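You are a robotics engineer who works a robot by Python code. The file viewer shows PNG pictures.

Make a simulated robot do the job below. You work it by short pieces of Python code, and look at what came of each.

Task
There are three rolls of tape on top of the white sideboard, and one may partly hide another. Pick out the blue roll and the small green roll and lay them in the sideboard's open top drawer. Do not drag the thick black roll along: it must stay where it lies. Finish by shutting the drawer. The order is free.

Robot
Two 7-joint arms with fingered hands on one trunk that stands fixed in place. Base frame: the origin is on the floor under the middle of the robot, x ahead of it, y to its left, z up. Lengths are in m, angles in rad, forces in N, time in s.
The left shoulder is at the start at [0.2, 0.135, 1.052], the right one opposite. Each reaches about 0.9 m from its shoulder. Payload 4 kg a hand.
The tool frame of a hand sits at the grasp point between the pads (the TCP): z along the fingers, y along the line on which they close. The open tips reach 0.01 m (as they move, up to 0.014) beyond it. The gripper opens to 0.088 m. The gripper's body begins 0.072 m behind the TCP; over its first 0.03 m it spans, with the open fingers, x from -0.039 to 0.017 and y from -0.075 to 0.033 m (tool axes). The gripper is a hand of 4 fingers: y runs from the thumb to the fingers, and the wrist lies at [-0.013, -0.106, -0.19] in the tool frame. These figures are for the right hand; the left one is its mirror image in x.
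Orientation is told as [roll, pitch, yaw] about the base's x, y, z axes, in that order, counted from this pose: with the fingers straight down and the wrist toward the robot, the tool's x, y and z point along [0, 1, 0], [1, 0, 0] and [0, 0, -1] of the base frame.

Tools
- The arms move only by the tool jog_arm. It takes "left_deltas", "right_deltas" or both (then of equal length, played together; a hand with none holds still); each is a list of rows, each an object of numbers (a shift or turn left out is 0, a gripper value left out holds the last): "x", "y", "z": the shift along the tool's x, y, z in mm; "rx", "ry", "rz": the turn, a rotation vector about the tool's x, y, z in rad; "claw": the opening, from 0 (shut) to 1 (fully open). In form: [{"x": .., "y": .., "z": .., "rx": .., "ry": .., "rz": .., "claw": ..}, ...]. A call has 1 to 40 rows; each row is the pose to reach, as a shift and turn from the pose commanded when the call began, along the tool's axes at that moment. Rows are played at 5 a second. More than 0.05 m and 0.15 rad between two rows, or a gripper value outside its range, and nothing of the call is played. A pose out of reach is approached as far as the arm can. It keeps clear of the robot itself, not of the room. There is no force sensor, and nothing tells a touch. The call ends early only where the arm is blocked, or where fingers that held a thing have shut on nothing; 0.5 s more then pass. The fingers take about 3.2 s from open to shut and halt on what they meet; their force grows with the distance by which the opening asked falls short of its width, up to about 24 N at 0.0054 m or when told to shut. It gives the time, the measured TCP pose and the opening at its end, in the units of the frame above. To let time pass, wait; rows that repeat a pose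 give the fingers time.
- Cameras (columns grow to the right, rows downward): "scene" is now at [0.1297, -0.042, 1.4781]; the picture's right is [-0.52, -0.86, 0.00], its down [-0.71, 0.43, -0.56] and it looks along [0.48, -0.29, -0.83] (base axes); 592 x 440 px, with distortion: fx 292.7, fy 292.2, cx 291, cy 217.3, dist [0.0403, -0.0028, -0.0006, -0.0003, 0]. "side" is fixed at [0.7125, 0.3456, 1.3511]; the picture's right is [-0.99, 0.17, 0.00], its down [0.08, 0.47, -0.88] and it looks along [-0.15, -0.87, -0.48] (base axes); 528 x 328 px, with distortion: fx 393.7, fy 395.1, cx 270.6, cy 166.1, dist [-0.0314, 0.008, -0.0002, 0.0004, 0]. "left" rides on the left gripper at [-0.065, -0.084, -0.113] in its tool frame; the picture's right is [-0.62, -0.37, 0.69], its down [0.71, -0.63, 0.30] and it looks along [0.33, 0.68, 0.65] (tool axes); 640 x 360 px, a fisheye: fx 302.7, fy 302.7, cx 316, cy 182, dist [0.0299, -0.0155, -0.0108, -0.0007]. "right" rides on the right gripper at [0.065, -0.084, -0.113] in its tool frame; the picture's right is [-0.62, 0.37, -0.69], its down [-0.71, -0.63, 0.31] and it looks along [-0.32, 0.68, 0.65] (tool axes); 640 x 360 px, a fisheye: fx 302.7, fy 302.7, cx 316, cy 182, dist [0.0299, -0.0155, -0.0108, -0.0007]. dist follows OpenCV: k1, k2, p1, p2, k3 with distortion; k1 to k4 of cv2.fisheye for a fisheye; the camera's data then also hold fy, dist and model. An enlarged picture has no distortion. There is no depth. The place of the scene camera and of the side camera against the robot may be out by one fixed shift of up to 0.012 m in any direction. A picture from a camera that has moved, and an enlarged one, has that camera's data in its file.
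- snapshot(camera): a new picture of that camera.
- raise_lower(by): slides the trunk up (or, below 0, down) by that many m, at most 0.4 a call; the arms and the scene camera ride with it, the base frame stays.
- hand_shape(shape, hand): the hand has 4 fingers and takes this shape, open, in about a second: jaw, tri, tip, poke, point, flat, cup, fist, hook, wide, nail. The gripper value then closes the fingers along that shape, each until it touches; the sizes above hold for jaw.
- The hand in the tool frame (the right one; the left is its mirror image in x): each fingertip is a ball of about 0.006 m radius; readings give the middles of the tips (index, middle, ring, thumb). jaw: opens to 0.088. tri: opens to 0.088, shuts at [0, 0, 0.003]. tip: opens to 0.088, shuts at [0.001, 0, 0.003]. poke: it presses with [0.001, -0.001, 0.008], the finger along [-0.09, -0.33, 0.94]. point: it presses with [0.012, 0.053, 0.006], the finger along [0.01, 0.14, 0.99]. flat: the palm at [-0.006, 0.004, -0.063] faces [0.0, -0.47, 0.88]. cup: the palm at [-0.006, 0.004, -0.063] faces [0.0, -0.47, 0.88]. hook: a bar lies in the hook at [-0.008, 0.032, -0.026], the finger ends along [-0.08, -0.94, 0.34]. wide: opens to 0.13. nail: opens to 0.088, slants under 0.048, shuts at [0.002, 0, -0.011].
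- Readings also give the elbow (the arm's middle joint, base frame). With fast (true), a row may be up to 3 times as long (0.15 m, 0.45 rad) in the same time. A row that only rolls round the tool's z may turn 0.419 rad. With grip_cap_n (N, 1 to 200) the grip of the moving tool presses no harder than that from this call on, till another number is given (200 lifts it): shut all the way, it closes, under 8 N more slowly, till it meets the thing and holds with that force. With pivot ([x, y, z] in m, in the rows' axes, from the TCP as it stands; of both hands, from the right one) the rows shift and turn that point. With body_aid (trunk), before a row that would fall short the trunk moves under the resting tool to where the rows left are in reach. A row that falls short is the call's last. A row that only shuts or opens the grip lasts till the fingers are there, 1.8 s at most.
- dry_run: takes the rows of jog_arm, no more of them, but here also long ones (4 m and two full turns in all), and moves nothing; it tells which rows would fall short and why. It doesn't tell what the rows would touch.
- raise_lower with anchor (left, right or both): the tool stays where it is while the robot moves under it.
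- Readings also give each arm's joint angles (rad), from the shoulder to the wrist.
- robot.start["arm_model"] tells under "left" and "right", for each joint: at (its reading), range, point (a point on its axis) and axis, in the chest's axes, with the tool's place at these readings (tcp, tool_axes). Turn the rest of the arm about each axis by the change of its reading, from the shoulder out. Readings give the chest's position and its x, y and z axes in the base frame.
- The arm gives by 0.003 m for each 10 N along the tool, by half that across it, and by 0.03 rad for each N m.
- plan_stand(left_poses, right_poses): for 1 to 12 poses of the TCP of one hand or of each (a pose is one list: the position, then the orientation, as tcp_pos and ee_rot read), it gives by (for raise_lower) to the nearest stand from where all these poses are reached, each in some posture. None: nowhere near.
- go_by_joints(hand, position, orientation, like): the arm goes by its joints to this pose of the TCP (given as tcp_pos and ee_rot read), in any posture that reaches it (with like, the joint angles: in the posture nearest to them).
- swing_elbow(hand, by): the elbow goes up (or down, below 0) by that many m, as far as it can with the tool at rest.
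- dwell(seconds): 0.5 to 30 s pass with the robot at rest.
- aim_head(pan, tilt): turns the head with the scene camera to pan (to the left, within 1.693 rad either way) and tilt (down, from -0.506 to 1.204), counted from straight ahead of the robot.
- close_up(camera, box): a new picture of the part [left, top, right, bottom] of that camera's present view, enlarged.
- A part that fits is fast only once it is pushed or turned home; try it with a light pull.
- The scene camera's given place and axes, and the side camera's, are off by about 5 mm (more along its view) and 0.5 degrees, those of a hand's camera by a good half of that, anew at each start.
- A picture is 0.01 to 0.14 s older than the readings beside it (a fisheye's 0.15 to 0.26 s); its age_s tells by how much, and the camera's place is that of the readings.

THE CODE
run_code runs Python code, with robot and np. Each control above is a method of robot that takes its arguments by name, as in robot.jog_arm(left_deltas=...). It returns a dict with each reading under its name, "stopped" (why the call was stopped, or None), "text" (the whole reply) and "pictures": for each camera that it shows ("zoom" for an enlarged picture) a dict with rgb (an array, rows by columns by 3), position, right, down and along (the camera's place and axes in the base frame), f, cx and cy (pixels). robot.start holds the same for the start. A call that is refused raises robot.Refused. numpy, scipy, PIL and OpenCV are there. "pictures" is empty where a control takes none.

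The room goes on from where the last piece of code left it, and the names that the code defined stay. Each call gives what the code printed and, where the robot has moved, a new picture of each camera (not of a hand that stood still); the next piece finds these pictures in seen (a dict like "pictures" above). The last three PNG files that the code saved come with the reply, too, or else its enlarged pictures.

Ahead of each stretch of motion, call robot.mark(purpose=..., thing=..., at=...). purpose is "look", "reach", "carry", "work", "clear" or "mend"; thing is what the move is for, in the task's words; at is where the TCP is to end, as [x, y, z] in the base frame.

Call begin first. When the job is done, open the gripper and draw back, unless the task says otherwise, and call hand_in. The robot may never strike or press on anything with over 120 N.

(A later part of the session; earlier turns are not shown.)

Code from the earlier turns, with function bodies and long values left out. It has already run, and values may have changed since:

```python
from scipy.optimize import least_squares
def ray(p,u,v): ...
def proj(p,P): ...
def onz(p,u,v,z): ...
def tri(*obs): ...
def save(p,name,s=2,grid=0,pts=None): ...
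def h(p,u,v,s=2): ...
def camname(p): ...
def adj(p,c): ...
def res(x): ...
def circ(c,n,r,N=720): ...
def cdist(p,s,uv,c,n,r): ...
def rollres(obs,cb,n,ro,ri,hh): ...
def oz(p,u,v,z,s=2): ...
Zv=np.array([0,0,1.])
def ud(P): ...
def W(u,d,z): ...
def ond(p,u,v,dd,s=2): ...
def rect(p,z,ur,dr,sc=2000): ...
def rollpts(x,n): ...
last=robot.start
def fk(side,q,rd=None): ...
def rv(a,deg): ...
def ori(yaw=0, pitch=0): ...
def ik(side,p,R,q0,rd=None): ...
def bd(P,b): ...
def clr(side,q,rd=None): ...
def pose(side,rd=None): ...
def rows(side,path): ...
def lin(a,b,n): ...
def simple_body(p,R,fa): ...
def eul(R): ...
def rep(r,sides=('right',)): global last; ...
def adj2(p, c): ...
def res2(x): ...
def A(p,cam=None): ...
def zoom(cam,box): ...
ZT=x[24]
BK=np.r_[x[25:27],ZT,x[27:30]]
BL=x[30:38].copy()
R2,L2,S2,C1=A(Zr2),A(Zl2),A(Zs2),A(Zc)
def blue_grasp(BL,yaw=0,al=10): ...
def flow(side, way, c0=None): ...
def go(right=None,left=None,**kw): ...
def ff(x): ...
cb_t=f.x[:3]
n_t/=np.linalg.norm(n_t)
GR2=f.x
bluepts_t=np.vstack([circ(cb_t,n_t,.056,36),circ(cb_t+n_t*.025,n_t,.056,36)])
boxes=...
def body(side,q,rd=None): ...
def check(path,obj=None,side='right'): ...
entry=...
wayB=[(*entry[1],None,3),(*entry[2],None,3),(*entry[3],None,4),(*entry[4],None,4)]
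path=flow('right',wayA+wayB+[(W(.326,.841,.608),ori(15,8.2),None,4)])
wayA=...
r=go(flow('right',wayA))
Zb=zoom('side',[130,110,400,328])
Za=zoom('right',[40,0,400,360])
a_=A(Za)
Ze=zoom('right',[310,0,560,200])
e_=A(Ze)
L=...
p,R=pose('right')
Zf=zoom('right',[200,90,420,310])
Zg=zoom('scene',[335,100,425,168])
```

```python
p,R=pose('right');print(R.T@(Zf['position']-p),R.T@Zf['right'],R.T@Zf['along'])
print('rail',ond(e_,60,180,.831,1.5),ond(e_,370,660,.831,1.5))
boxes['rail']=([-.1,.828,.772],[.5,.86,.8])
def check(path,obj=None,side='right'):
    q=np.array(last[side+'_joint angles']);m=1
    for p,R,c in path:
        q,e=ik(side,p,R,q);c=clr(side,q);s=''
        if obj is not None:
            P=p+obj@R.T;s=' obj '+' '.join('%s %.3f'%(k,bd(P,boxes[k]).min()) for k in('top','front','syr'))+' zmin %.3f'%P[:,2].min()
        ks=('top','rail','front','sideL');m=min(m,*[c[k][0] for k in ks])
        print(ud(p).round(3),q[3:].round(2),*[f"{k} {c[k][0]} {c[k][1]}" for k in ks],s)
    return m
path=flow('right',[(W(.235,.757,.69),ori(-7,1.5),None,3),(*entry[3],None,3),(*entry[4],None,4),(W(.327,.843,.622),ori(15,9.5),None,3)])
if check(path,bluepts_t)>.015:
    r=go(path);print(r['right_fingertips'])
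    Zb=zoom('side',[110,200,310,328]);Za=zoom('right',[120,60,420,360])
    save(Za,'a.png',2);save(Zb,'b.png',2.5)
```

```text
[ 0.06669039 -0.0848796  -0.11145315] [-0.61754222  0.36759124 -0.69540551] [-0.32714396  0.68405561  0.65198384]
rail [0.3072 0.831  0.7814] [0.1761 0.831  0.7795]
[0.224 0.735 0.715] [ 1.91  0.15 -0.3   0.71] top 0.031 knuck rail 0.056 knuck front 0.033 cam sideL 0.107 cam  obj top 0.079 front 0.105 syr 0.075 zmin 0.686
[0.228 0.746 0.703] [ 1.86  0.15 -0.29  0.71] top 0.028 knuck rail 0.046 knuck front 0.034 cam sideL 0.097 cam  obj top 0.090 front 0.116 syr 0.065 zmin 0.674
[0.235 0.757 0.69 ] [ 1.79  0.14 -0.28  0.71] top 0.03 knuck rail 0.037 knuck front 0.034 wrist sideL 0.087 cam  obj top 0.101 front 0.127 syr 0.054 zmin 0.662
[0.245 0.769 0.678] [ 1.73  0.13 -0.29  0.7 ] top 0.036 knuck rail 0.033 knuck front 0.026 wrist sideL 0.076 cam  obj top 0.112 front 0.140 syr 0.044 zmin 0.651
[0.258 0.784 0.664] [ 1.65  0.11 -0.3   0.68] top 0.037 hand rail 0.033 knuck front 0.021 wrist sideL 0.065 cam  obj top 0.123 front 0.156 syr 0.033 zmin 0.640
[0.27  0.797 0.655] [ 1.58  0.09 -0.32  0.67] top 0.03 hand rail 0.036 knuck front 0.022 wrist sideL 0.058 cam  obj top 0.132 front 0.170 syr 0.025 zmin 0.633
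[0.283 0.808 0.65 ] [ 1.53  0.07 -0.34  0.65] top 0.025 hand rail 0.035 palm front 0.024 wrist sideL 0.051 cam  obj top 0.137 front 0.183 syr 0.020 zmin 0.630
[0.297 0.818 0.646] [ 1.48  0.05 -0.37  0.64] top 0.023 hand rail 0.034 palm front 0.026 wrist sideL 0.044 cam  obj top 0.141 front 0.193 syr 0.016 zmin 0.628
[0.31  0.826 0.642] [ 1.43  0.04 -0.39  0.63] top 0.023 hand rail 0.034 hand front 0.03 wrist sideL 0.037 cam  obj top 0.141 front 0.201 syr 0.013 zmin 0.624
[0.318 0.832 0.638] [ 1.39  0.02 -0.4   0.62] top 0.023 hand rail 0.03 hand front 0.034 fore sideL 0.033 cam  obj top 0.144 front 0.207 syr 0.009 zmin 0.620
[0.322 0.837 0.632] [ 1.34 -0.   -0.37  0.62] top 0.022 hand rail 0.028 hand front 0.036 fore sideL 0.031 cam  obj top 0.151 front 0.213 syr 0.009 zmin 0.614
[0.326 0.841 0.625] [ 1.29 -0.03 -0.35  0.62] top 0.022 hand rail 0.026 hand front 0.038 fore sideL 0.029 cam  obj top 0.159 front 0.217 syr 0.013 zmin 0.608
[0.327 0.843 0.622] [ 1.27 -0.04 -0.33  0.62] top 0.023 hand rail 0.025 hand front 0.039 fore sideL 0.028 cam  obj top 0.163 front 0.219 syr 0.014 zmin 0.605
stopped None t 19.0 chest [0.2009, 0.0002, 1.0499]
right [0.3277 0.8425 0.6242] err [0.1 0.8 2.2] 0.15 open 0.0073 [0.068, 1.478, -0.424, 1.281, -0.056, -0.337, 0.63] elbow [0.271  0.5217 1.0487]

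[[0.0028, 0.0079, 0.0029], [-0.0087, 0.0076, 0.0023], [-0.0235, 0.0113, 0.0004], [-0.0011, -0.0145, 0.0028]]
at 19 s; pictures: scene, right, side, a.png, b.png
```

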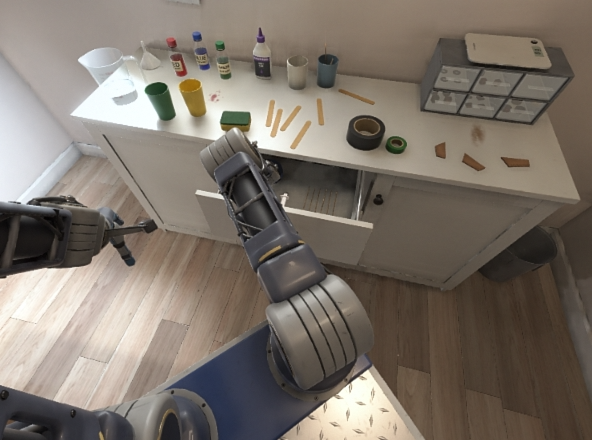

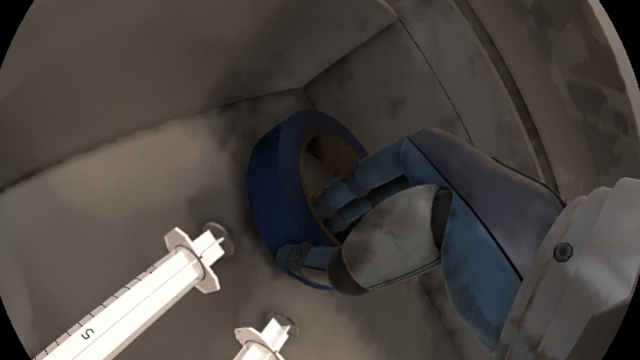

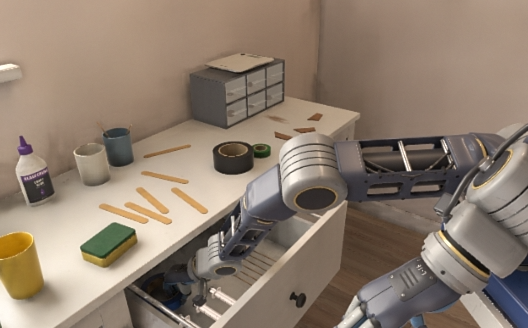

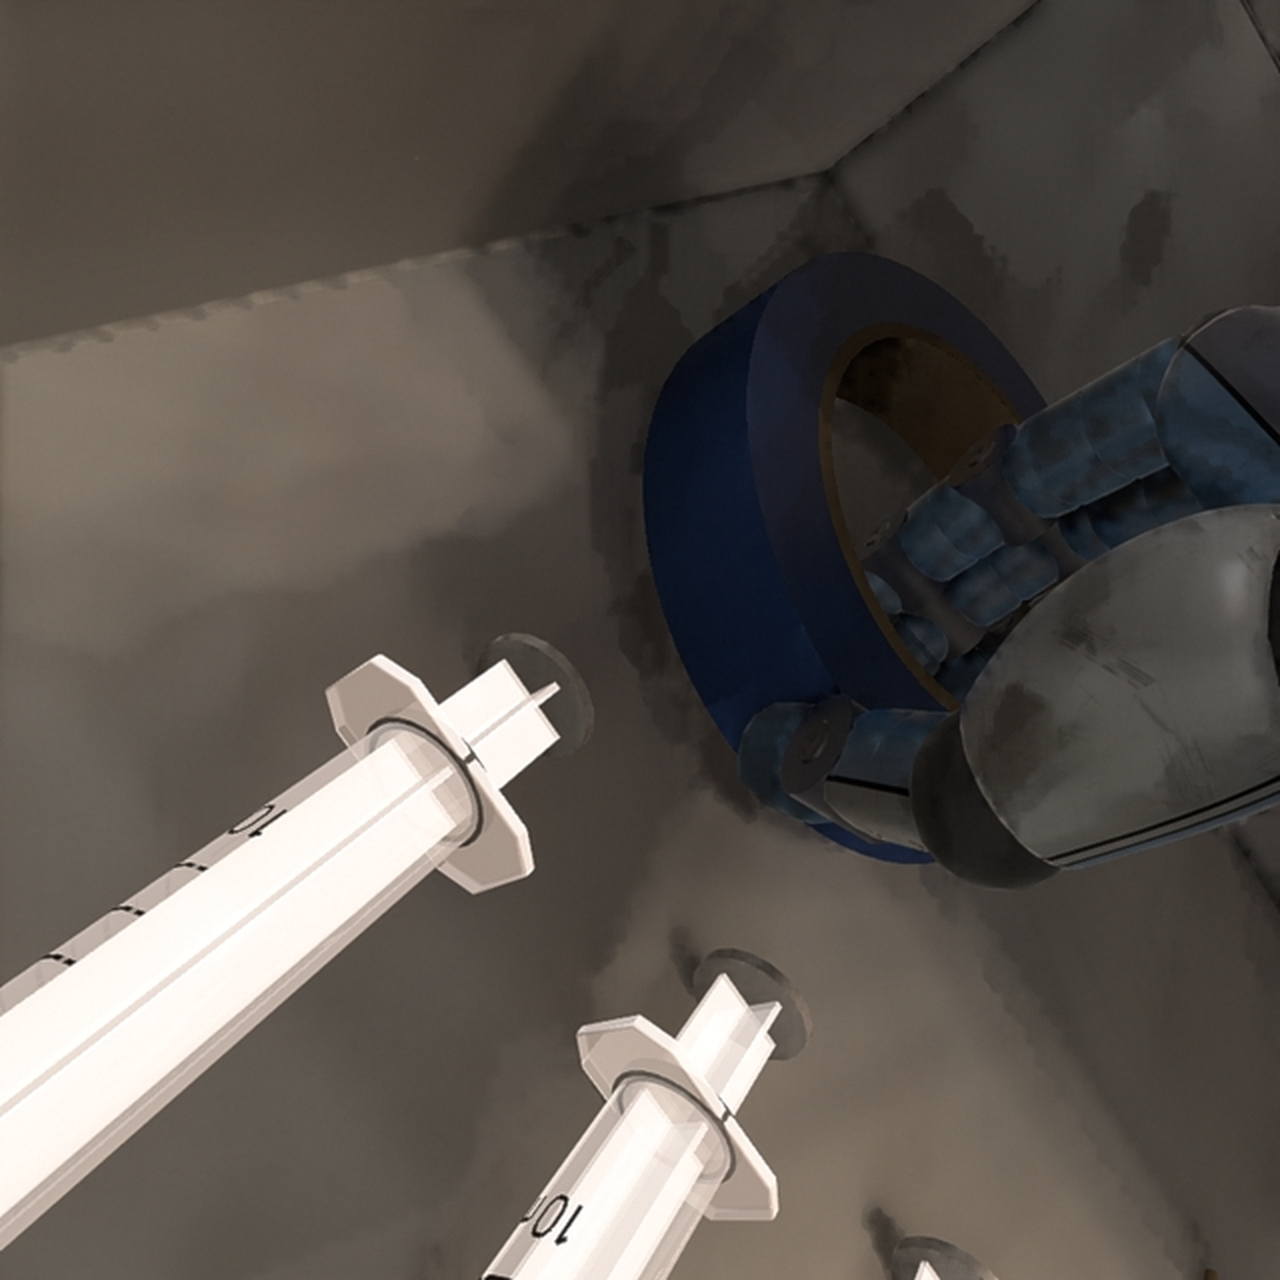

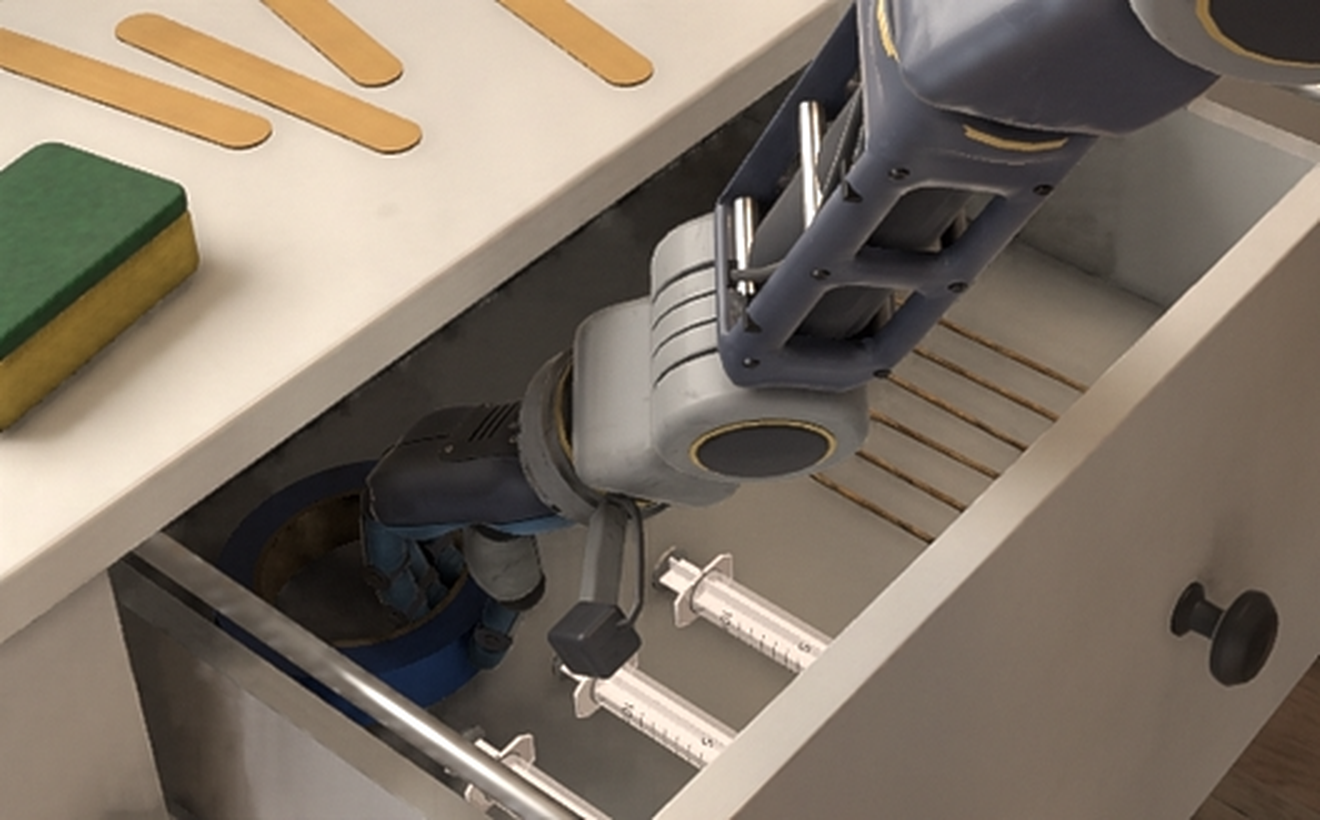

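```python
Zd2=Za;a2=A(Za);b2=A(Zb);p,R=pose('right');print(R.T@(Za['position']-p))
for nm,o in[('sy1 end',[h(a2,535,694),h(a_,475,338,1.5)]),('sy2 end',[h(a2,750,1005),h(a_,569,412,1.5)]),('corner',[h(a2,828,172),h(a_,559,138,1.5)]),('sy2 side',[h(a2,750,1005),h(S2,431,570),h(R2,672,610)])]:
    X,e=tri(*o);print(nm,ud(X),e)
for z in(.594,.597,.6):
    a,b=oz(a2,535,694,z),oz(a2,750,1005,z);print(z,ud(a),ud(b),np.linalg.norm(a-b),'disc',np.linalg.norm(oz(a2,497,640,z)-oz(a2,578,750,z)))
o=[(a2,2,'to',[(746,400),(765,305),(845,251),(920,274),(1000,345),(1040,395),(770,550)]),(a2,2,'ti',[(818,430),(835,355),(888,322),(960,350),(1015,408),(850,580),(915,695)]),(a2,2,'bo',[(643,480),(660,390),(660,600),(730,745),(850,848),(910,863)])]
f=least_squares(lambda x:rollres(o,x[:3],[x[3],x[4],1],*BL[3:6]),np.r_[p+R@cb_t,0,0],loss='soft_l1',x_scale=.01);print(ud(f.x[:3]),ud([f.x[3],f.x[4],1]),f.fun.mean(),ud(p+R@cb_t),ud(R@n_t))
```

```text
[ 0.06449837 -0.0841944  -0.11170865]
sy1 end [0.3516 0.812  0.6012] [0.0012, 0.0012]
sy2 end [0.2972 0.8116 0.6013] [0.0014, 0.0014]
corner [0.4203 1.0055 0.589 ] [0.0004, 0.0004]
sy2 side [0.2956 0.8127 0.5993] [0.0012, 0.0006, 0.001]
0.594 [0.3508 0.8157 0.594 ] [0.2934 0.8152 0.594 ] 0.057347449812524404 disc 0.020017242567346816
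0.597 [0.3511 0.8135 0.597 ] [0.2951 0.8131 0.597 ] 0.056003571314693884 disc 0.019451735141112713
0.6 [0.3515 0.8113 0.6   ] [0.2969 0.8109 0.6   ] 0.054589376255824676 disc 0.018958902921846498
[0.3309 0.886  0.6078] [-0.0294 -0.0397  1.    ] 0.6148555794241786 [0.3268 0.8855 0.608 ] [-0.0059 -0.0203  0.9998]
at 19 s; pictures: none, as the robot has not moved
```

```python
pf,Rf=W(.326,.844,.6045),ori(15,8)
path=flow('right',[(pf,Rf,None,4)])+[(pf,Rf,.42)]
r=go(path);print(r['right_fingertips'])
Zb=zoom('side',[110,200,310,328]);Za=zoom('right',[120,60,420,360])
save(Za,'a.png',1.5);save(Zb,'b.png',2)
```

```text
stopped None t 21.0 chest [0.2008, 0.0002, 1.0499]
right [0.3262 0.8422 0.6044] err [-1.2  1.4 -0.1] 0.17 open 0.0349 [0.093, 1.52, -0.403, 1.218, -0.07, -0.302, 0.628] elbow [0.2671 0.5254 1.037 ]

[[0.0044, 0.025, 0.0042], [-0.0097, 0.0244, 0.005], [-0.0244, 0.0252, 0.0002], [0.0015, -0.026, 0.0029]]
at 21 s; pictures: scene, right, side, a.png, b.png
```

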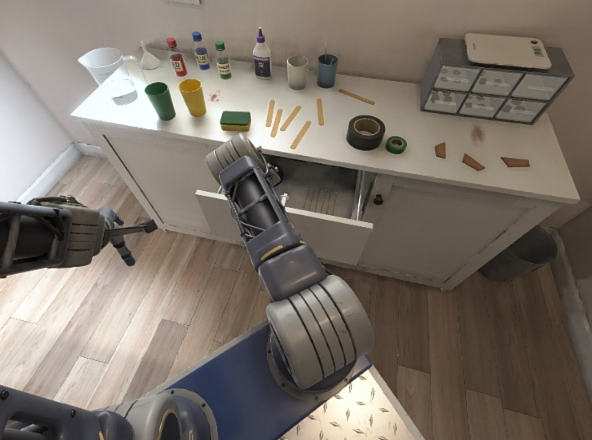

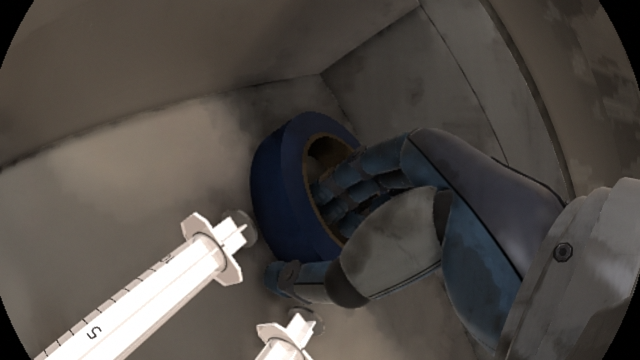

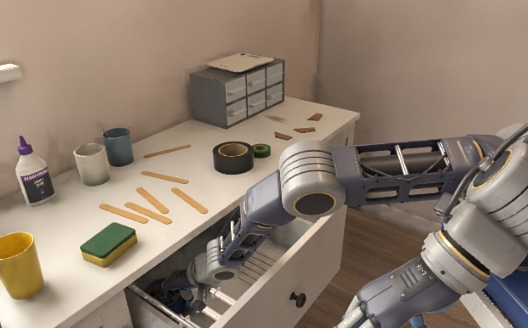

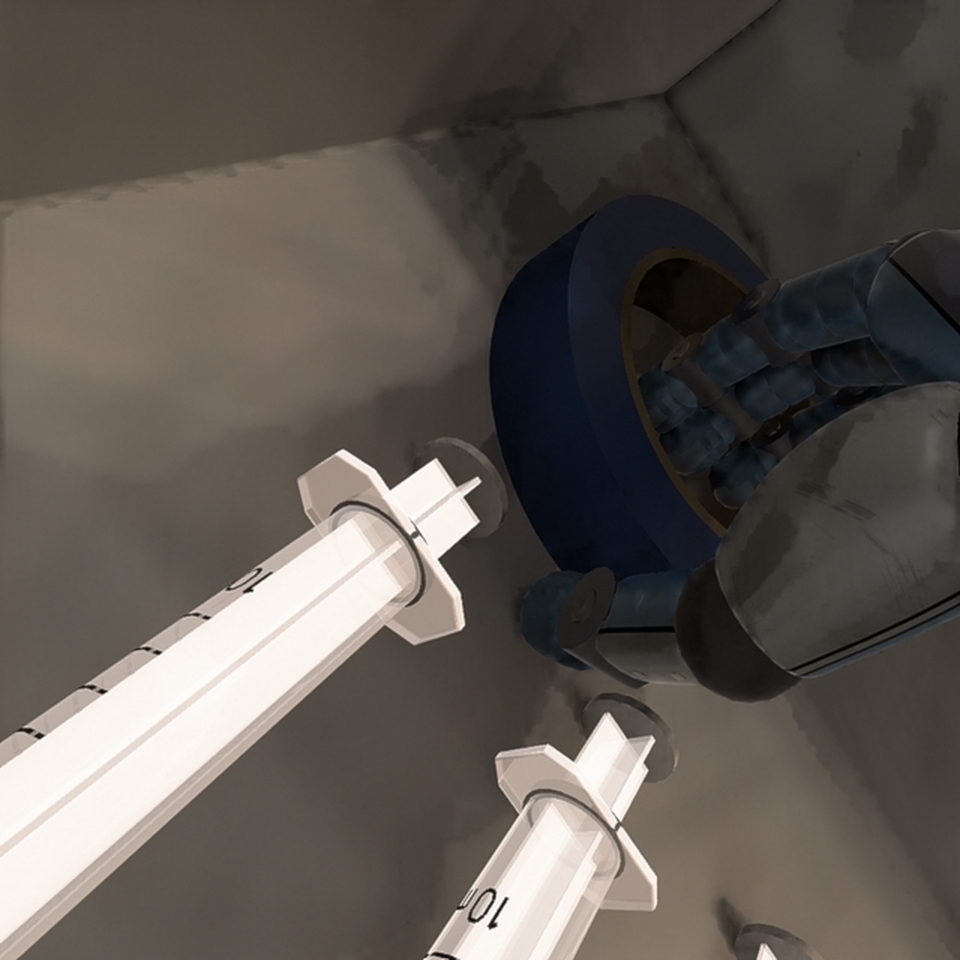

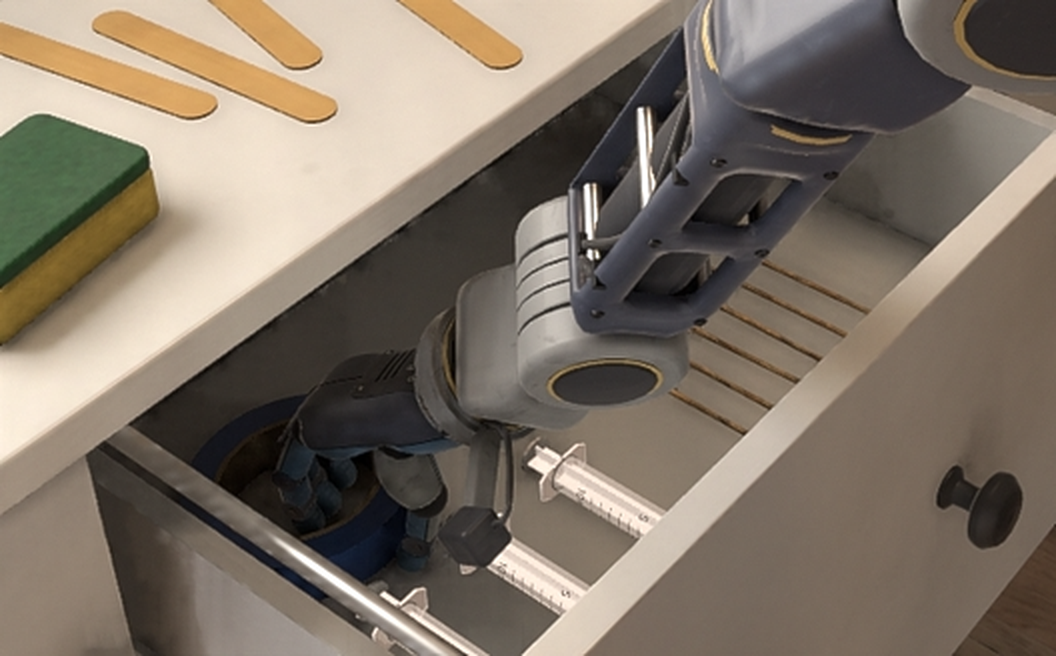

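```python
Rgg=ori(-10,3.5);gg=np.array([GR2[0],GR2[1],ZT+.0135])+Rgg[:,0]*.004
out=[(W(.325,.841,.633),ori(15,11),.42,4),(W(.27,.797,.657),ori(2,5),.42,4),(W(.232,.752,.695),ori(-7,1),.42,3),(W(.205,.715,.755),ori(-10,0),.42,3),(W(.175,.712,.84),ori(-10,2),.45,3)]
app=[(W(.09,.75,.905),ori(-10,4),.65,4),(W(-.06,.835,.915),ori(-10,4),.95,5),(gg+Zv*.05,Rgg,1.0,5)]
path=flow('right',out+app,.42)
m=check(path);t=robot.dry_run(right_deltas=rows('right',path))['text'];print(m,t)
def dblack(P):
    return np.hypot(max(0,np.linalg.norm(P[:2]-BK[:2])-BK[3]),max(0,P[2]-ZT-BK[5]))
print([round(min(dblack(p+R@np.array(f))-.007 for f in([.005,.055,.004],[0,-.05,.002],[.068,-.09,-.1]))  ,3) for p,R,c in path[17:]])
```

```text
[0.326 0.844 0.608] [ 1.22 -0.06 -0.3   0.63] top 0.029 hand rail 0.033 hand front 0.034 fore sideL 0.028 cam 
[0.326 0.843 0.616] [ 1.25 -0.05 -0.33  0.63] top 0.027 hand rail 0.03 hand front 0.034 fore sideL 0.029 cam 
[0.326 0.842 0.625] [ 1.29 -0.03 -0.36  0.63] top 0.024 hand rail 0.027 hand front 0.036 fore sideL 0.03 cam 
[0.325 0.841 0.633] [ 1.32 -0.03 -0.38  0.63] top 0.019 hand rail 0.024 hand front 0.039 fore sideL 0.031 cam 
[0.318 0.836 0.639] [ 1.36 -0.02 -0.37  0.63] top 0.018 hand rail 0.025 hand front 0.04 fore sideL 0.034 cam 
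[0.304 0.825 0.644] [ 1.43  0.01 -0.36  0.65] top 0.019 hand rail 0.031 hand front 0.034 wrist sideL 0.041 cam 
[0.286 0.811 0.65 ] [ 1.51  0.05 -0.34  0.66] top 0.023 hand rail 0.033 palm front 0.027 wrist sideL 0.049 cam 
[0.27  0.797 0.657] [ 1.59  0.08 -0.32  0.68] top 0.029 hand rail 0.034 knuck front 0.023 wrist sideL 0.058 cam 
[0.257 0.782 0.667] [ 1.66  0.1  -0.3   0.69] top 0.035 palm rail 0.031 knuck front 0.023 wrist sideL 0.067 cam 
[0.244 0.767 0.68 ] [ 1.74  0.12 -0.29  0.71] top 0.035 knuck rail 0.033 knuck front 0.028 wrist sideL 0.078 cam 
[0.232 0.752 0.695] [ 1.82  0.12 -0.28  0.72] top 0.028 knuck rail 0.04 knuck front 0.037 cam sideL 0.092 cam 
[0.222 0.738 0.712] [ 1.9   0.12 -0.29  0.72] top 0.029 knuck rail 0.052 knuck front 0.035 cam sideL 0.108 cam 
[0.213 0.725 0.732] [ 1.97  0.12 -0.29  0.72] top 0.037 knuck rail 0.065 knuck front 0.041 hand sideL 0.126 cam 
[0.205 0.715 0.755] [ 2.04  0.1  -0.29  0.71] top 0.047 knuck rail 0.077 knuck front 0.051 hand sideL 0.146 cam 
[0.197 0.711 0.783] [ 2.09  0.08 -0.27  0.69] top 0.056 knuck rail 0.089 knuck front 0.055 thumbtip sideL 0.171 cam 
[0.187 0.711 0.814] [ 2.13  0.06 -0.25  0.67] top 0.071 knuck rail 0.106 knuck front 0.058 thumbtip sideL 0.199 cam 
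[0.175 0.712 0.84 ] [ 2.16  0.03 -0.23  0.64] top 0.089 knuck rail 0.123 knuck front 0.07 thumbtip sideL 0.225 cam 
[0.159 0.716 0.861] [ 2.17 -0.   -0.22  0.62] top 0.104 knuck rail 0.137 knuck front 0.087 thumbtip sideL 0.251 cam 
[0.139 0.725 0.881] [ 2.17 -0.05 -0.2   0.6 ] top 0.107 thumbtip rail 0.142 thumbtip front 0.107 thumbtip sideL 0.278 cam 
[0.115 0.737 0.897] [ 2.15 -0.12 -0.18  0.58] top 0.106 thumbtip rail 0.141 thumbtip front 0.126 thumbtip sideL 0.305 cam 
[0.09  0.75  0.905] [ 2.12 -0.18 -0.17  0.57] top 0.103 thumbtip rail 0.138 thumbtip front 0.141 thumbtip sideL 0.327 cam 
[0.061 0.764 0.908] [ 2.07 -0.26 -0.15  0.56] top 0.097 thumbtip rail 0.13 thumbtip front 0.153 thumbtip sideL 0.35 cam 
[0.026 0.782 0.911] [ 2.01 -0.35 -0.13  0.56] top 0.09 thumbtip rail 0.122 thumbtip front 0.168 thumbtip sideL 0.378 cam 
[-0.008  0.8    0.913] [ 1.93 -0.44 -0.09  0.55] top 0.085 thumbtip rail 0.115 thumbtip front 0.184 thumbtip sideL 0.406 cam 
[-0.039  0.819  0.914] [ 1.84 -0.51 -0.04  0.54] top 0.082 thumbtip rail 0.109 thumbtip front 0.2 thumbtip sideL 0.431 cam 
[-0.06   0.835  0.915] [ 1.76 -0.55  0.01  0.52] top 0.082 thumbtip rail 0.105 thumbtip front 0.214 thumbtip sideL 0.449 cam 
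[-0.074  0.852  0.912] [ 1.68 -0.57  0.05  0.5 ] top 0.079 thumbtip rail 0.1 thumbtip front 0.226 thumbtip sideL 0.458 cam 
[-0.084  0.87   0.904] [ 1.59 -0.58  0.09  0.47] top 0.071 thumbtip rail 0.092 thumbtip front 0.239 thumbtip sideL 0.464 cam 
[-0.092  0.886  0.895] [ 1.5  -0.59  0.13  0.45] top 0.062 thumbtip rail 0.083 thumbtip front 0.251 thumbtip sideL 0.466 cam 
[-0.097  0.898  0.887] [ 1.44 -0.59  0.16  0.43] top 0.054 thumbtip rail 0.076 thumbtip front 0.261 thumbtip sideL 0.467 cam 
[-0.099  0.903  0.884] [ 1.41 -0.6   0.17  0.43] top 0.051 thumbtip rail 0.073 thumbtip front 0.264 thumbtip sideL 0.466 cam 
0.018 every row is in reach
right fingertips at the last pose, as now bent (base frame): [[0.588, -0.725, 0.881], [0.576, -0.732, 0.881], [0.565, -0.741, 0.885], [0.556, -0.686, 0.879]]
[np.float64(0.152), np.float64(0.132), np.float64(0.11), np.float64(0.089), np.float64(0.066), np.float64(0.046), np.float64(0.039), np.float64(0.04), np.float64(0.042), np.float64(0.042), np.float64(0.04), np.float64(0.041), np.float64(0.045), np.float64(0.046)]
at 21 s; pictures: scene, side
```

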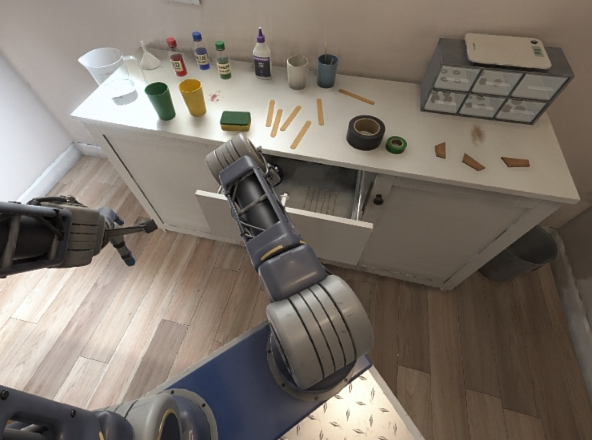

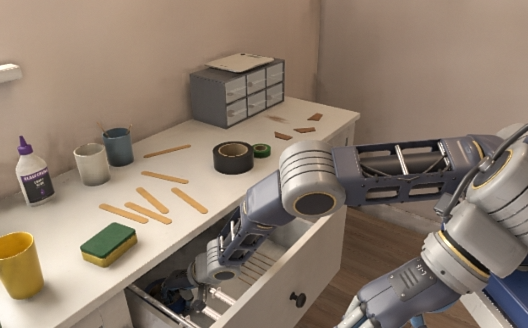

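```python
Rgg=ori(10,4);gg=np.array([GR2[0],GR2[1],ZT+.0135])+Rgg[:,0]*.004
out=[(W(.325,.840,.633),ori(15,11),.42,4),(W(.27,.797,.657),ori(2,5),.42,4),(W(.232,.752,.695),ori(-4,1),.42,3),(W(.205,.715,.755),ori(-4,1),.42,3),(W(.175,.712,.84),ori(0,4),.45,3)]
app=[(W(.09,.75,.905),ori(5,8),.65,4),(W(-.06,.835,.915),ori(10,8),.95,5),(gg+Zv*.045,ori(10,5),1.0,5)]
path=flow('right',out+app,.42)
m=check(path+[(gg,Rgg,1)]);t=robot.dry_run(right_deltas=rows('right',path))['text'];print(m,t)
print([round(min(dblack(p+R@np.array(f))-.007 for f in([.005,.055,.004],[.005,.037,.004],[0,-.05,.002],[.068,-.09,-.1]))  ,3) for p,R,c in path[17:]+[(gg,Rgg,1)]])
```

```text
[0.326 0.844 0.608] [ 1.22 -0.06 -0.3   0.63] top 0.029 hand rail 0.033 hand front 0.034 fore sideL 0.028 cam 
[0.326 0.843 0.616] [ 1.25 -0.04 -0.33  0.63] top 0.027 hand rail 0.03 hand front 0.034 fore sideL 0.029 cam 
[0.326 0.841 0.625] [ 1.29 -0.03 -0.36  0.63] top 0.024 hand rail 0.027 hand front 0.035 fore sideL 0.03 cam 
[0.325 0.84  0.633] [ 1.33 -0.03 -0.38  0.63] top 0.02 hand rail 0.025 hand front 0.038 fore sideL 0.031 cam 
[0.318 0.835 0.639] [ 1.37 -0.02 -0.37  0.63] top 0.019 hand rail 0.026 hand front 0.039 fore sideL 0.034 cam 
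[0.303 0.824 0.644] [ 1.44  0.02 -0.36  0.65] top 0.019 hand rail 0.032 hand front 0.033 wrist sideL 0.04 cam 
[0.286 0.811 0.65 ] [ 1.51  0.06 -0.33  0.66] top 0.023 hand rail 0.033 palm front 0.027 wrist sideL 0.049 cam 
[0.27  0.797 0.657] [ 1.59  0.08 -0.32  0.68] top 0.029 hand rail 0.034 knuck front 0.023 wrist sideL 0.058 cam 
[0.257 0.782 0.667] [ 1.66  0.08 -0.31  0.69] top 0.035 palm rail 0.031 knuck front 0.023 wrist sideL 0.068 cam 
[0.244 0.767 0.68 ] [ 1.74  0.08 -0.3   0.7 ] top 0.035 knuck rail 0.033 knuck front 0.029 wrist sideL 0.081 cam 
[0.232 0.752 0.695] [ 1.83  0.07 -0.32  0.7 ] top 0.028 knuck rail 0.04 knuck front 0.033 cam sideL 0.096 cam 
[0.222 0.738 0.712] [ 1.91  0.06 -0.35  0.69] top 0.028 knuck rail 0.052 knuck front 0.029 cam sideL 0.113 cam 
[0.213 0.725 0.732] [ 2.    0.04 -0.37  0.68] top 0.037 knuck rail 0.065 knuck front 0.038 cam sideL 0.132 cam 
[0.205 0.715 0.755] [ 2.06  0.02 -0.37  0.67] top 0.047 knuck rail 0.076 knuck front 0.05 hand sideL 0.151 cam 
[0.197 0.711 0.783] [ 2.12 -0.02 -0.37  0.65] top 0.056 knuck rail 0.089 knuck front 0.055 thumbtip sideL 0.176 cam 
[0.187 0.711 0.814] [ 2.17 -0.07 -0.37  0.62] top 0.072 knuck rail 0.107 knuck front 0.057 thumbtip sideL 0.206 cam 
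[0.175 0.712 0.84 ] [ 2.2  -0.12 -0.38  0.59] top 0.09 knuck rail 0.124 knuck front 0.069 thumbtip sideL 0.233 cam 
[0.159 0.716 0.861] [ 2.22 -0.19 -0.38  0.57] top 0.105 knuck rail 0.138 knuck front 0.085 thumbtip sideL 0.259 cam 
[0.139 0.725 0.881] [ 2.22 -0.28 -0.38  0.56] top 0.107 thumbtip rail 0.142 thumbtip front 0.105 thumbtip sideL 0.287 thumbtip 
[0.115 0.737 0.897] [ 2.2  -0.39 -0.38  0.57] top 0.106 thumbtip rail 0.141 thumbtip front 0.124 thumbtip sideL 0.315 thumbtip 
[0.09  0.75  0.905] [ 2.17 -0.52 -0.38  0.6 ] top 0.102 thumbtip rail 0.136 thumbtip front 0.139 thumbtip sideL 0.341 cam 
[0.061 0.764 0.908] [ 2.11 -0.67 -0.37  0.66] top 0.095 thumbtip rail 0.129 thumbtip front 0.152 thumbtip sideL 0.367 cam 
[0.026 0.782 0.911] [ 2.04 -0.87 -0.36  0.74] top 0.088 thumbtip rail 0.12 thumbtip front 0.167 thumbtip sideL 0.397 cam 
[-0.008  0.8    0.913] [ 1.94 -1.1  -0.35  0.87] top 0.083 thumbtip rail 0.113 thumbtip front 0.183 thumbtip sideL 0.429 cam 
[-0.039  0.819  0.914] [ 1.84 -1.32 -0.34  1.03] top 0.08 thumbtip rail 0.107 thumbtip front 0.199 thumbtip sideL 0.457 cam 
[-0.06   0.835  0.915] [ 1.75 -1.49 -0.35  1.17] top 0.08 thumbtip rail 0.103 thumbtip front 0.213 thumbtip sideL 0.475 cam 
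[-0.073  0.851  0.911] [ 1.66 -1.61 -0.37  1.3 ] top 0.076 thumbtip rail 0.097 thumbtip front 0.225 thumbtip sideL 0.485 cam 
[-0.084  0.869  0.902] [ 1.56 -1.72 -0.4   1.42] top 0.068 thumbtip rail 0.089 thumbtip front 0.235 cam sideL 0.491 cam 
[-0.092  0.885  0.892] [ 1.47 -1.8  -0.43  1.53] top 0.058 thumbtip rail 0.078 thumbtip front 0.238 cam sideL 0.493 cam 
[-0.097  0.897  0.883] [ 1.39 -1.85 -0.46  1.61] top 0.049 thumbtip rail 0.07 thumbtip front 0.241 cam sideL 0.494 cam 
[-0.099  0.902  0.879] [ 1.36 -1.87 -0.47  1.64] top 0.045 thumbtip rail 0.067 thumbtip front 0.242 cam sideL 0.494 cam 
[-0.099  0.902  0.834] [ 1.34 -1.82 -0.42  1.55] top 0.001 thumbtip rail 0.024 thumbtip front 0.213 cam sideL 0.476 cam 
0.001 every row is in reach
right fingertips at the last pose, as now bent (base frame): [[0.592, -0.717, 0.877], [0.584, -0.728, 0.877], [0.576, -0.74, 0.881], [0.548, -0.691, 0.874]]
[np.float64(0.16), np.float64(0.141), np.float64(0.12), np.float64(0.099), np.float64(0.075), np.float64(0.053), np.float64(0.043), np.float64(0.043), np.float64(0.043), np.float64(0.039), np.float64(0.032), np.float64(0.026), np.float64(0.024), np.float64(0.025), np.float64(0.024)]
at 21 s; pictures: scene, side
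```

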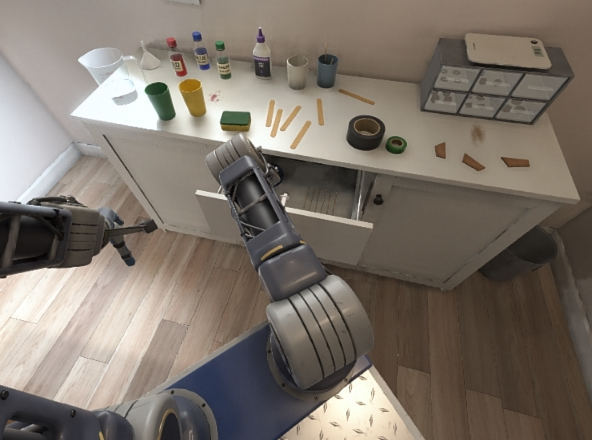

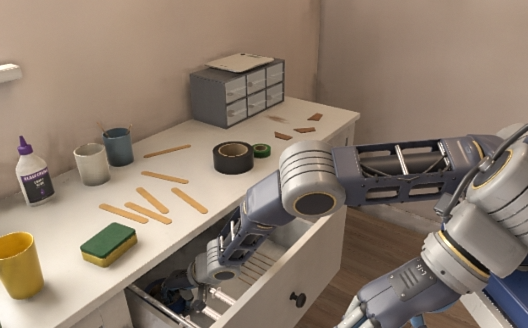

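```python
robot.mark(purpose='clear',thing='blue roll',at=[float(v) for v in path[16][0]])
r=go(path[:17])
if not r['stopped']:
    robot.mark(purpose='reach',thing='small green roll',at=[float(v) for v in gg])
    r=go(path[17:])
gp=np.vstack([rollpts(BK,Zv),rollpts(GR2,Zv)])
Za=zoom('right',[170,110,370,310]);Zb=zoom('side',[200,90,330,180]);Zc_=zoom('side',[110,200,310,328])
p,R=pose('right');tips=[p+R@np.array(f) for f in last['right_fingertips']]
print(R.T@(Za['position']-p))
save(Za,'a.png',2,pts=proj(A(Za),gp));save(Zb,'b.png',2,pts=proj(A(Zb),np.vstack([gp,tips])));save(Zc_,'c.png',2)
```

```text
stopped None t 24.9 chest [0.2006, 0.0003, 1.05]
right [0.1755 0.7111 0.841 ] err [-0.3  1.   1. ] 0.12 open 0.0382 [0.017, 0.721, -0.539, 2.208, -0.138, -0.384, 0.607] elbow [0.2129 0.4379 1.3017]

stopped None t 28.1 chest [0.2005, -0.0001, 1.05]
right [-0.0999  0.9008  0.8777] err [-1.3 -0.1 -1.3] 0.31 open 0.0872 [0.941, 0.935, -0.271, 1.367, -1.808, -0.508, 1.611] elbow [-0.0146  0.5424  1.2389]

[ 0.06554344 -0.08342638 -0.11394098]
at 28 s; pictures: scene, right, side, a.png, b.png, c.png
```

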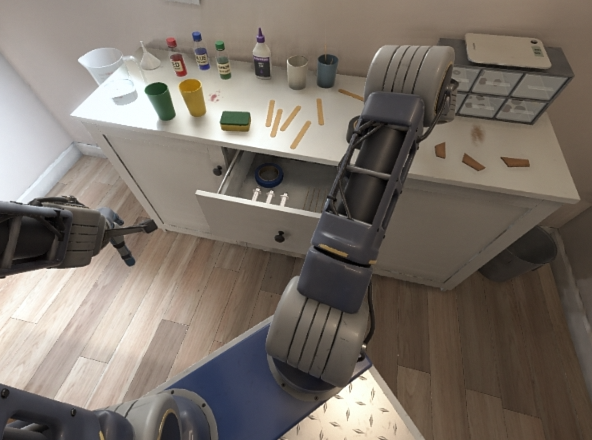

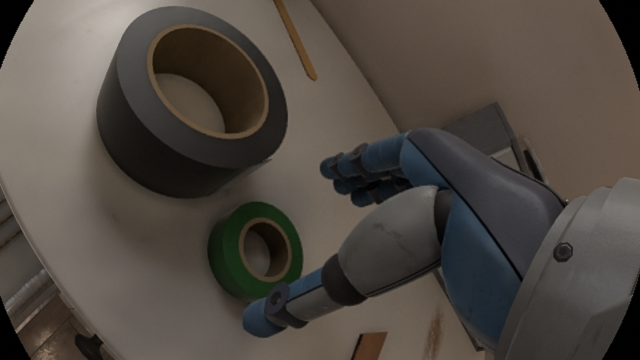

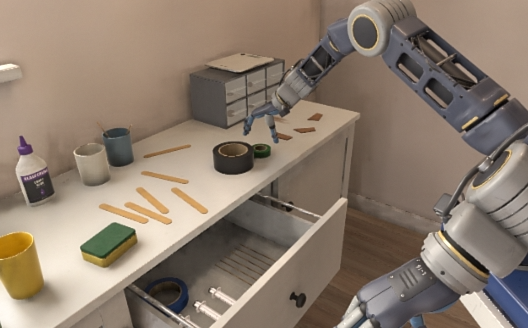

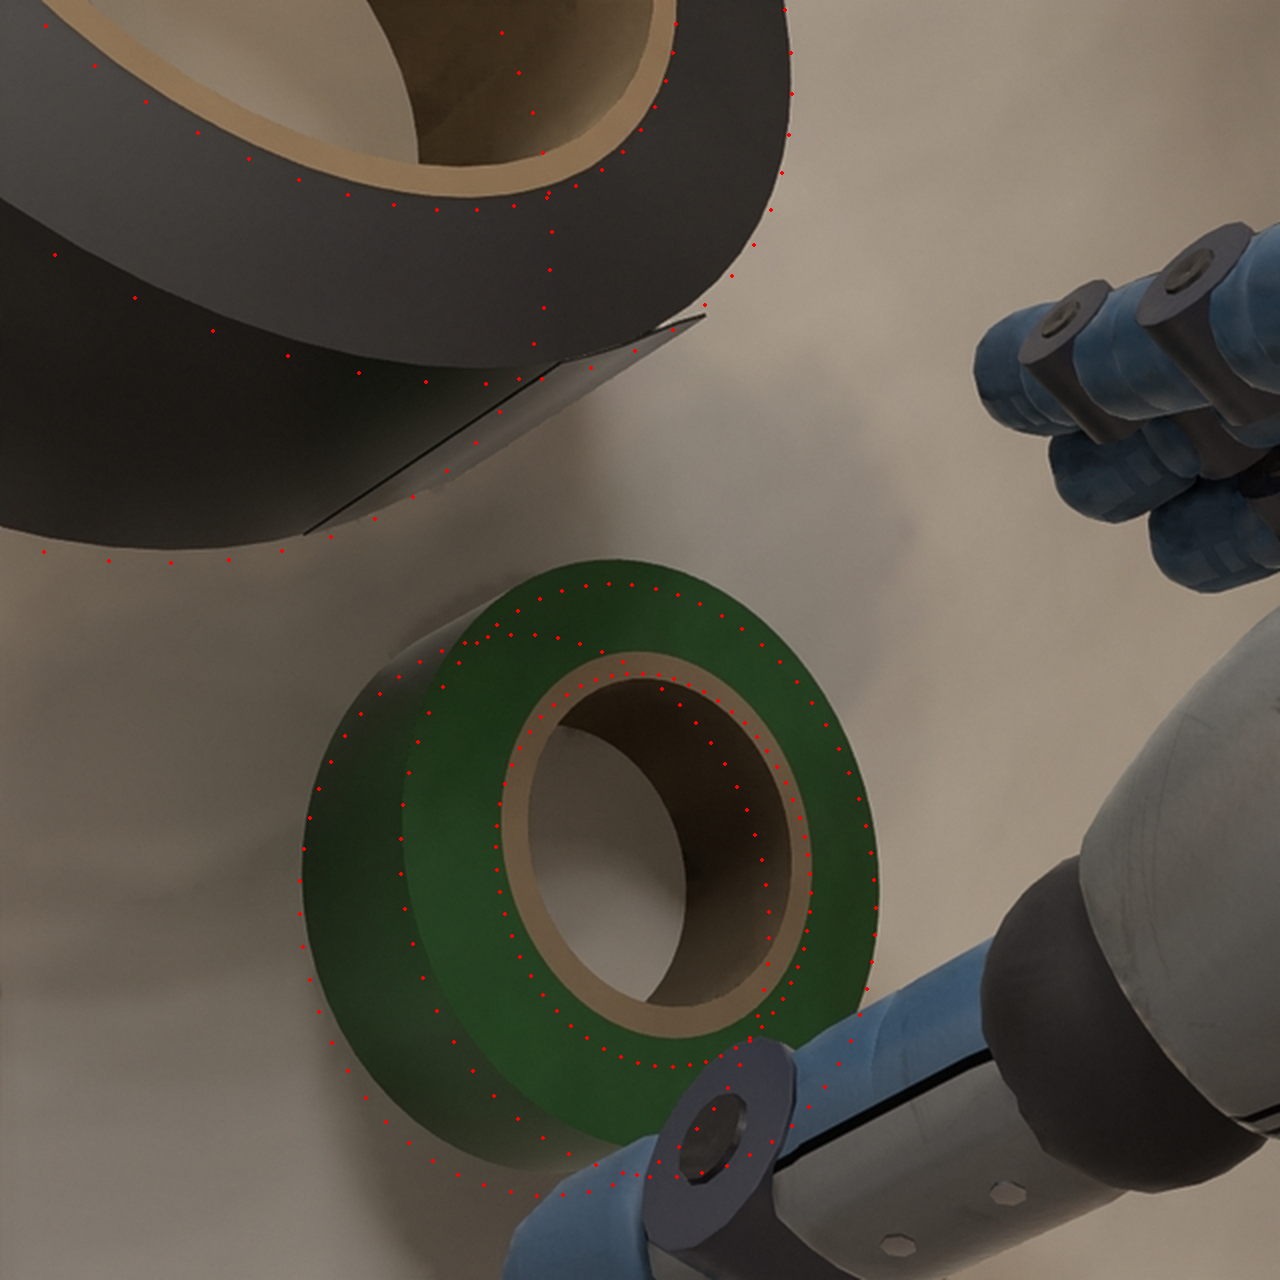

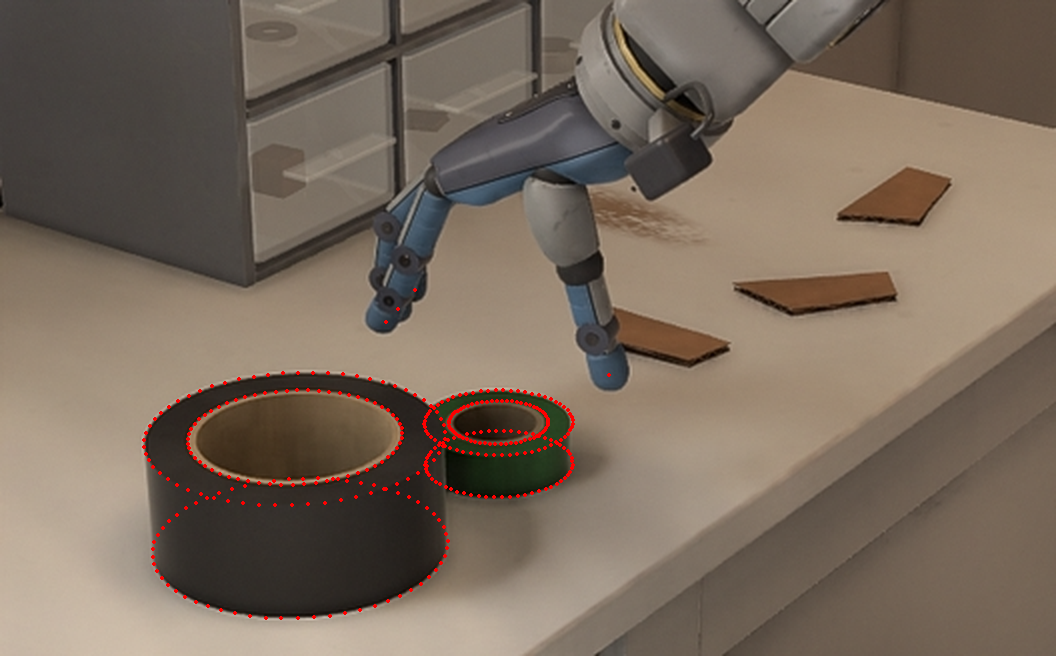

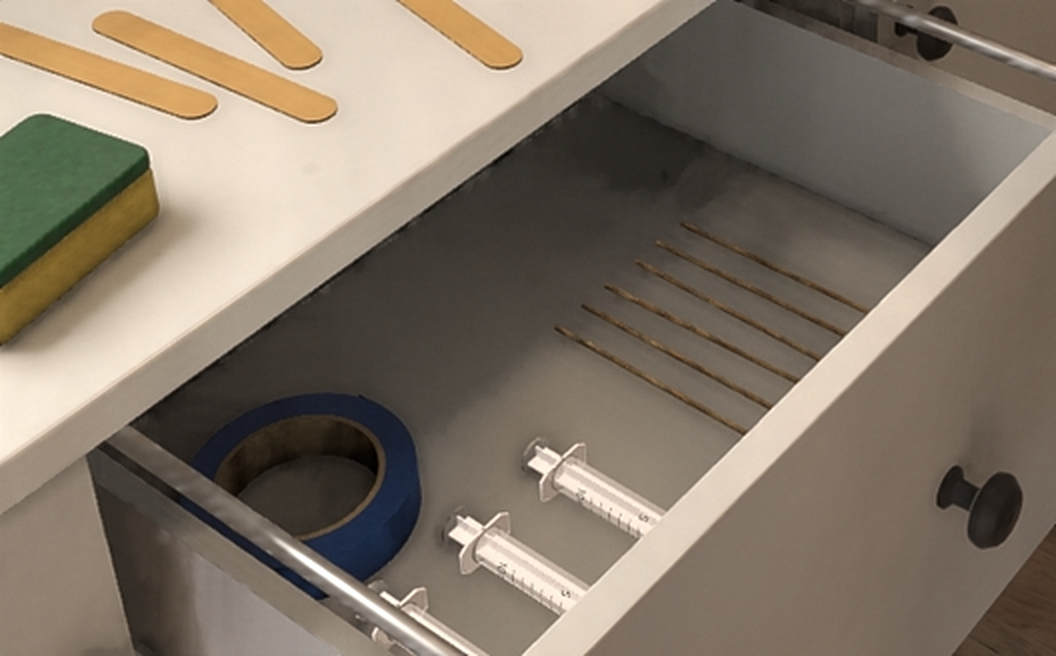

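```python
gg2=gg+Rgg[:,0]*.0015+Rgg[:,1]*.002+Zv*.0005
path=flow('right',[(gg2,Rgg,.92,6)],1.0)+[(gg2,Rgg,0.0)]
r=go(path,grip_cap_n=10);print(r['right_fingertips'])
Za=zoom('right',[190,110,400,320]);Zb=zoom('side',[215,110,315,180])
save(Za,'a.png',1.5,pts=proj(A(Za),gp));save(Zb,'b.png',2,pts=proj(A(Zb),gp))
```

```text
stopped None t 31.5 chest [0.2005, -0.0001, 1.05]
right [-0.0968  0.903   0.8347] err [-0.   0.4  0.1] 0.28 open 0.0545 [0.953, 1.016, -0.243, 1.342, -1.749, -0.469, 1.541] elbow [-0.0169  0.5564  1.2105]

[[0.0062, 0.0314, 0.0034], [-0.0081, 0.0335, 0.0033], [-0.0241, 0.03, -0.0004], [0.0009, -0.0347, 0.0026]]
at 32 s; pictures: scene, right, side, a.png, b.png
```

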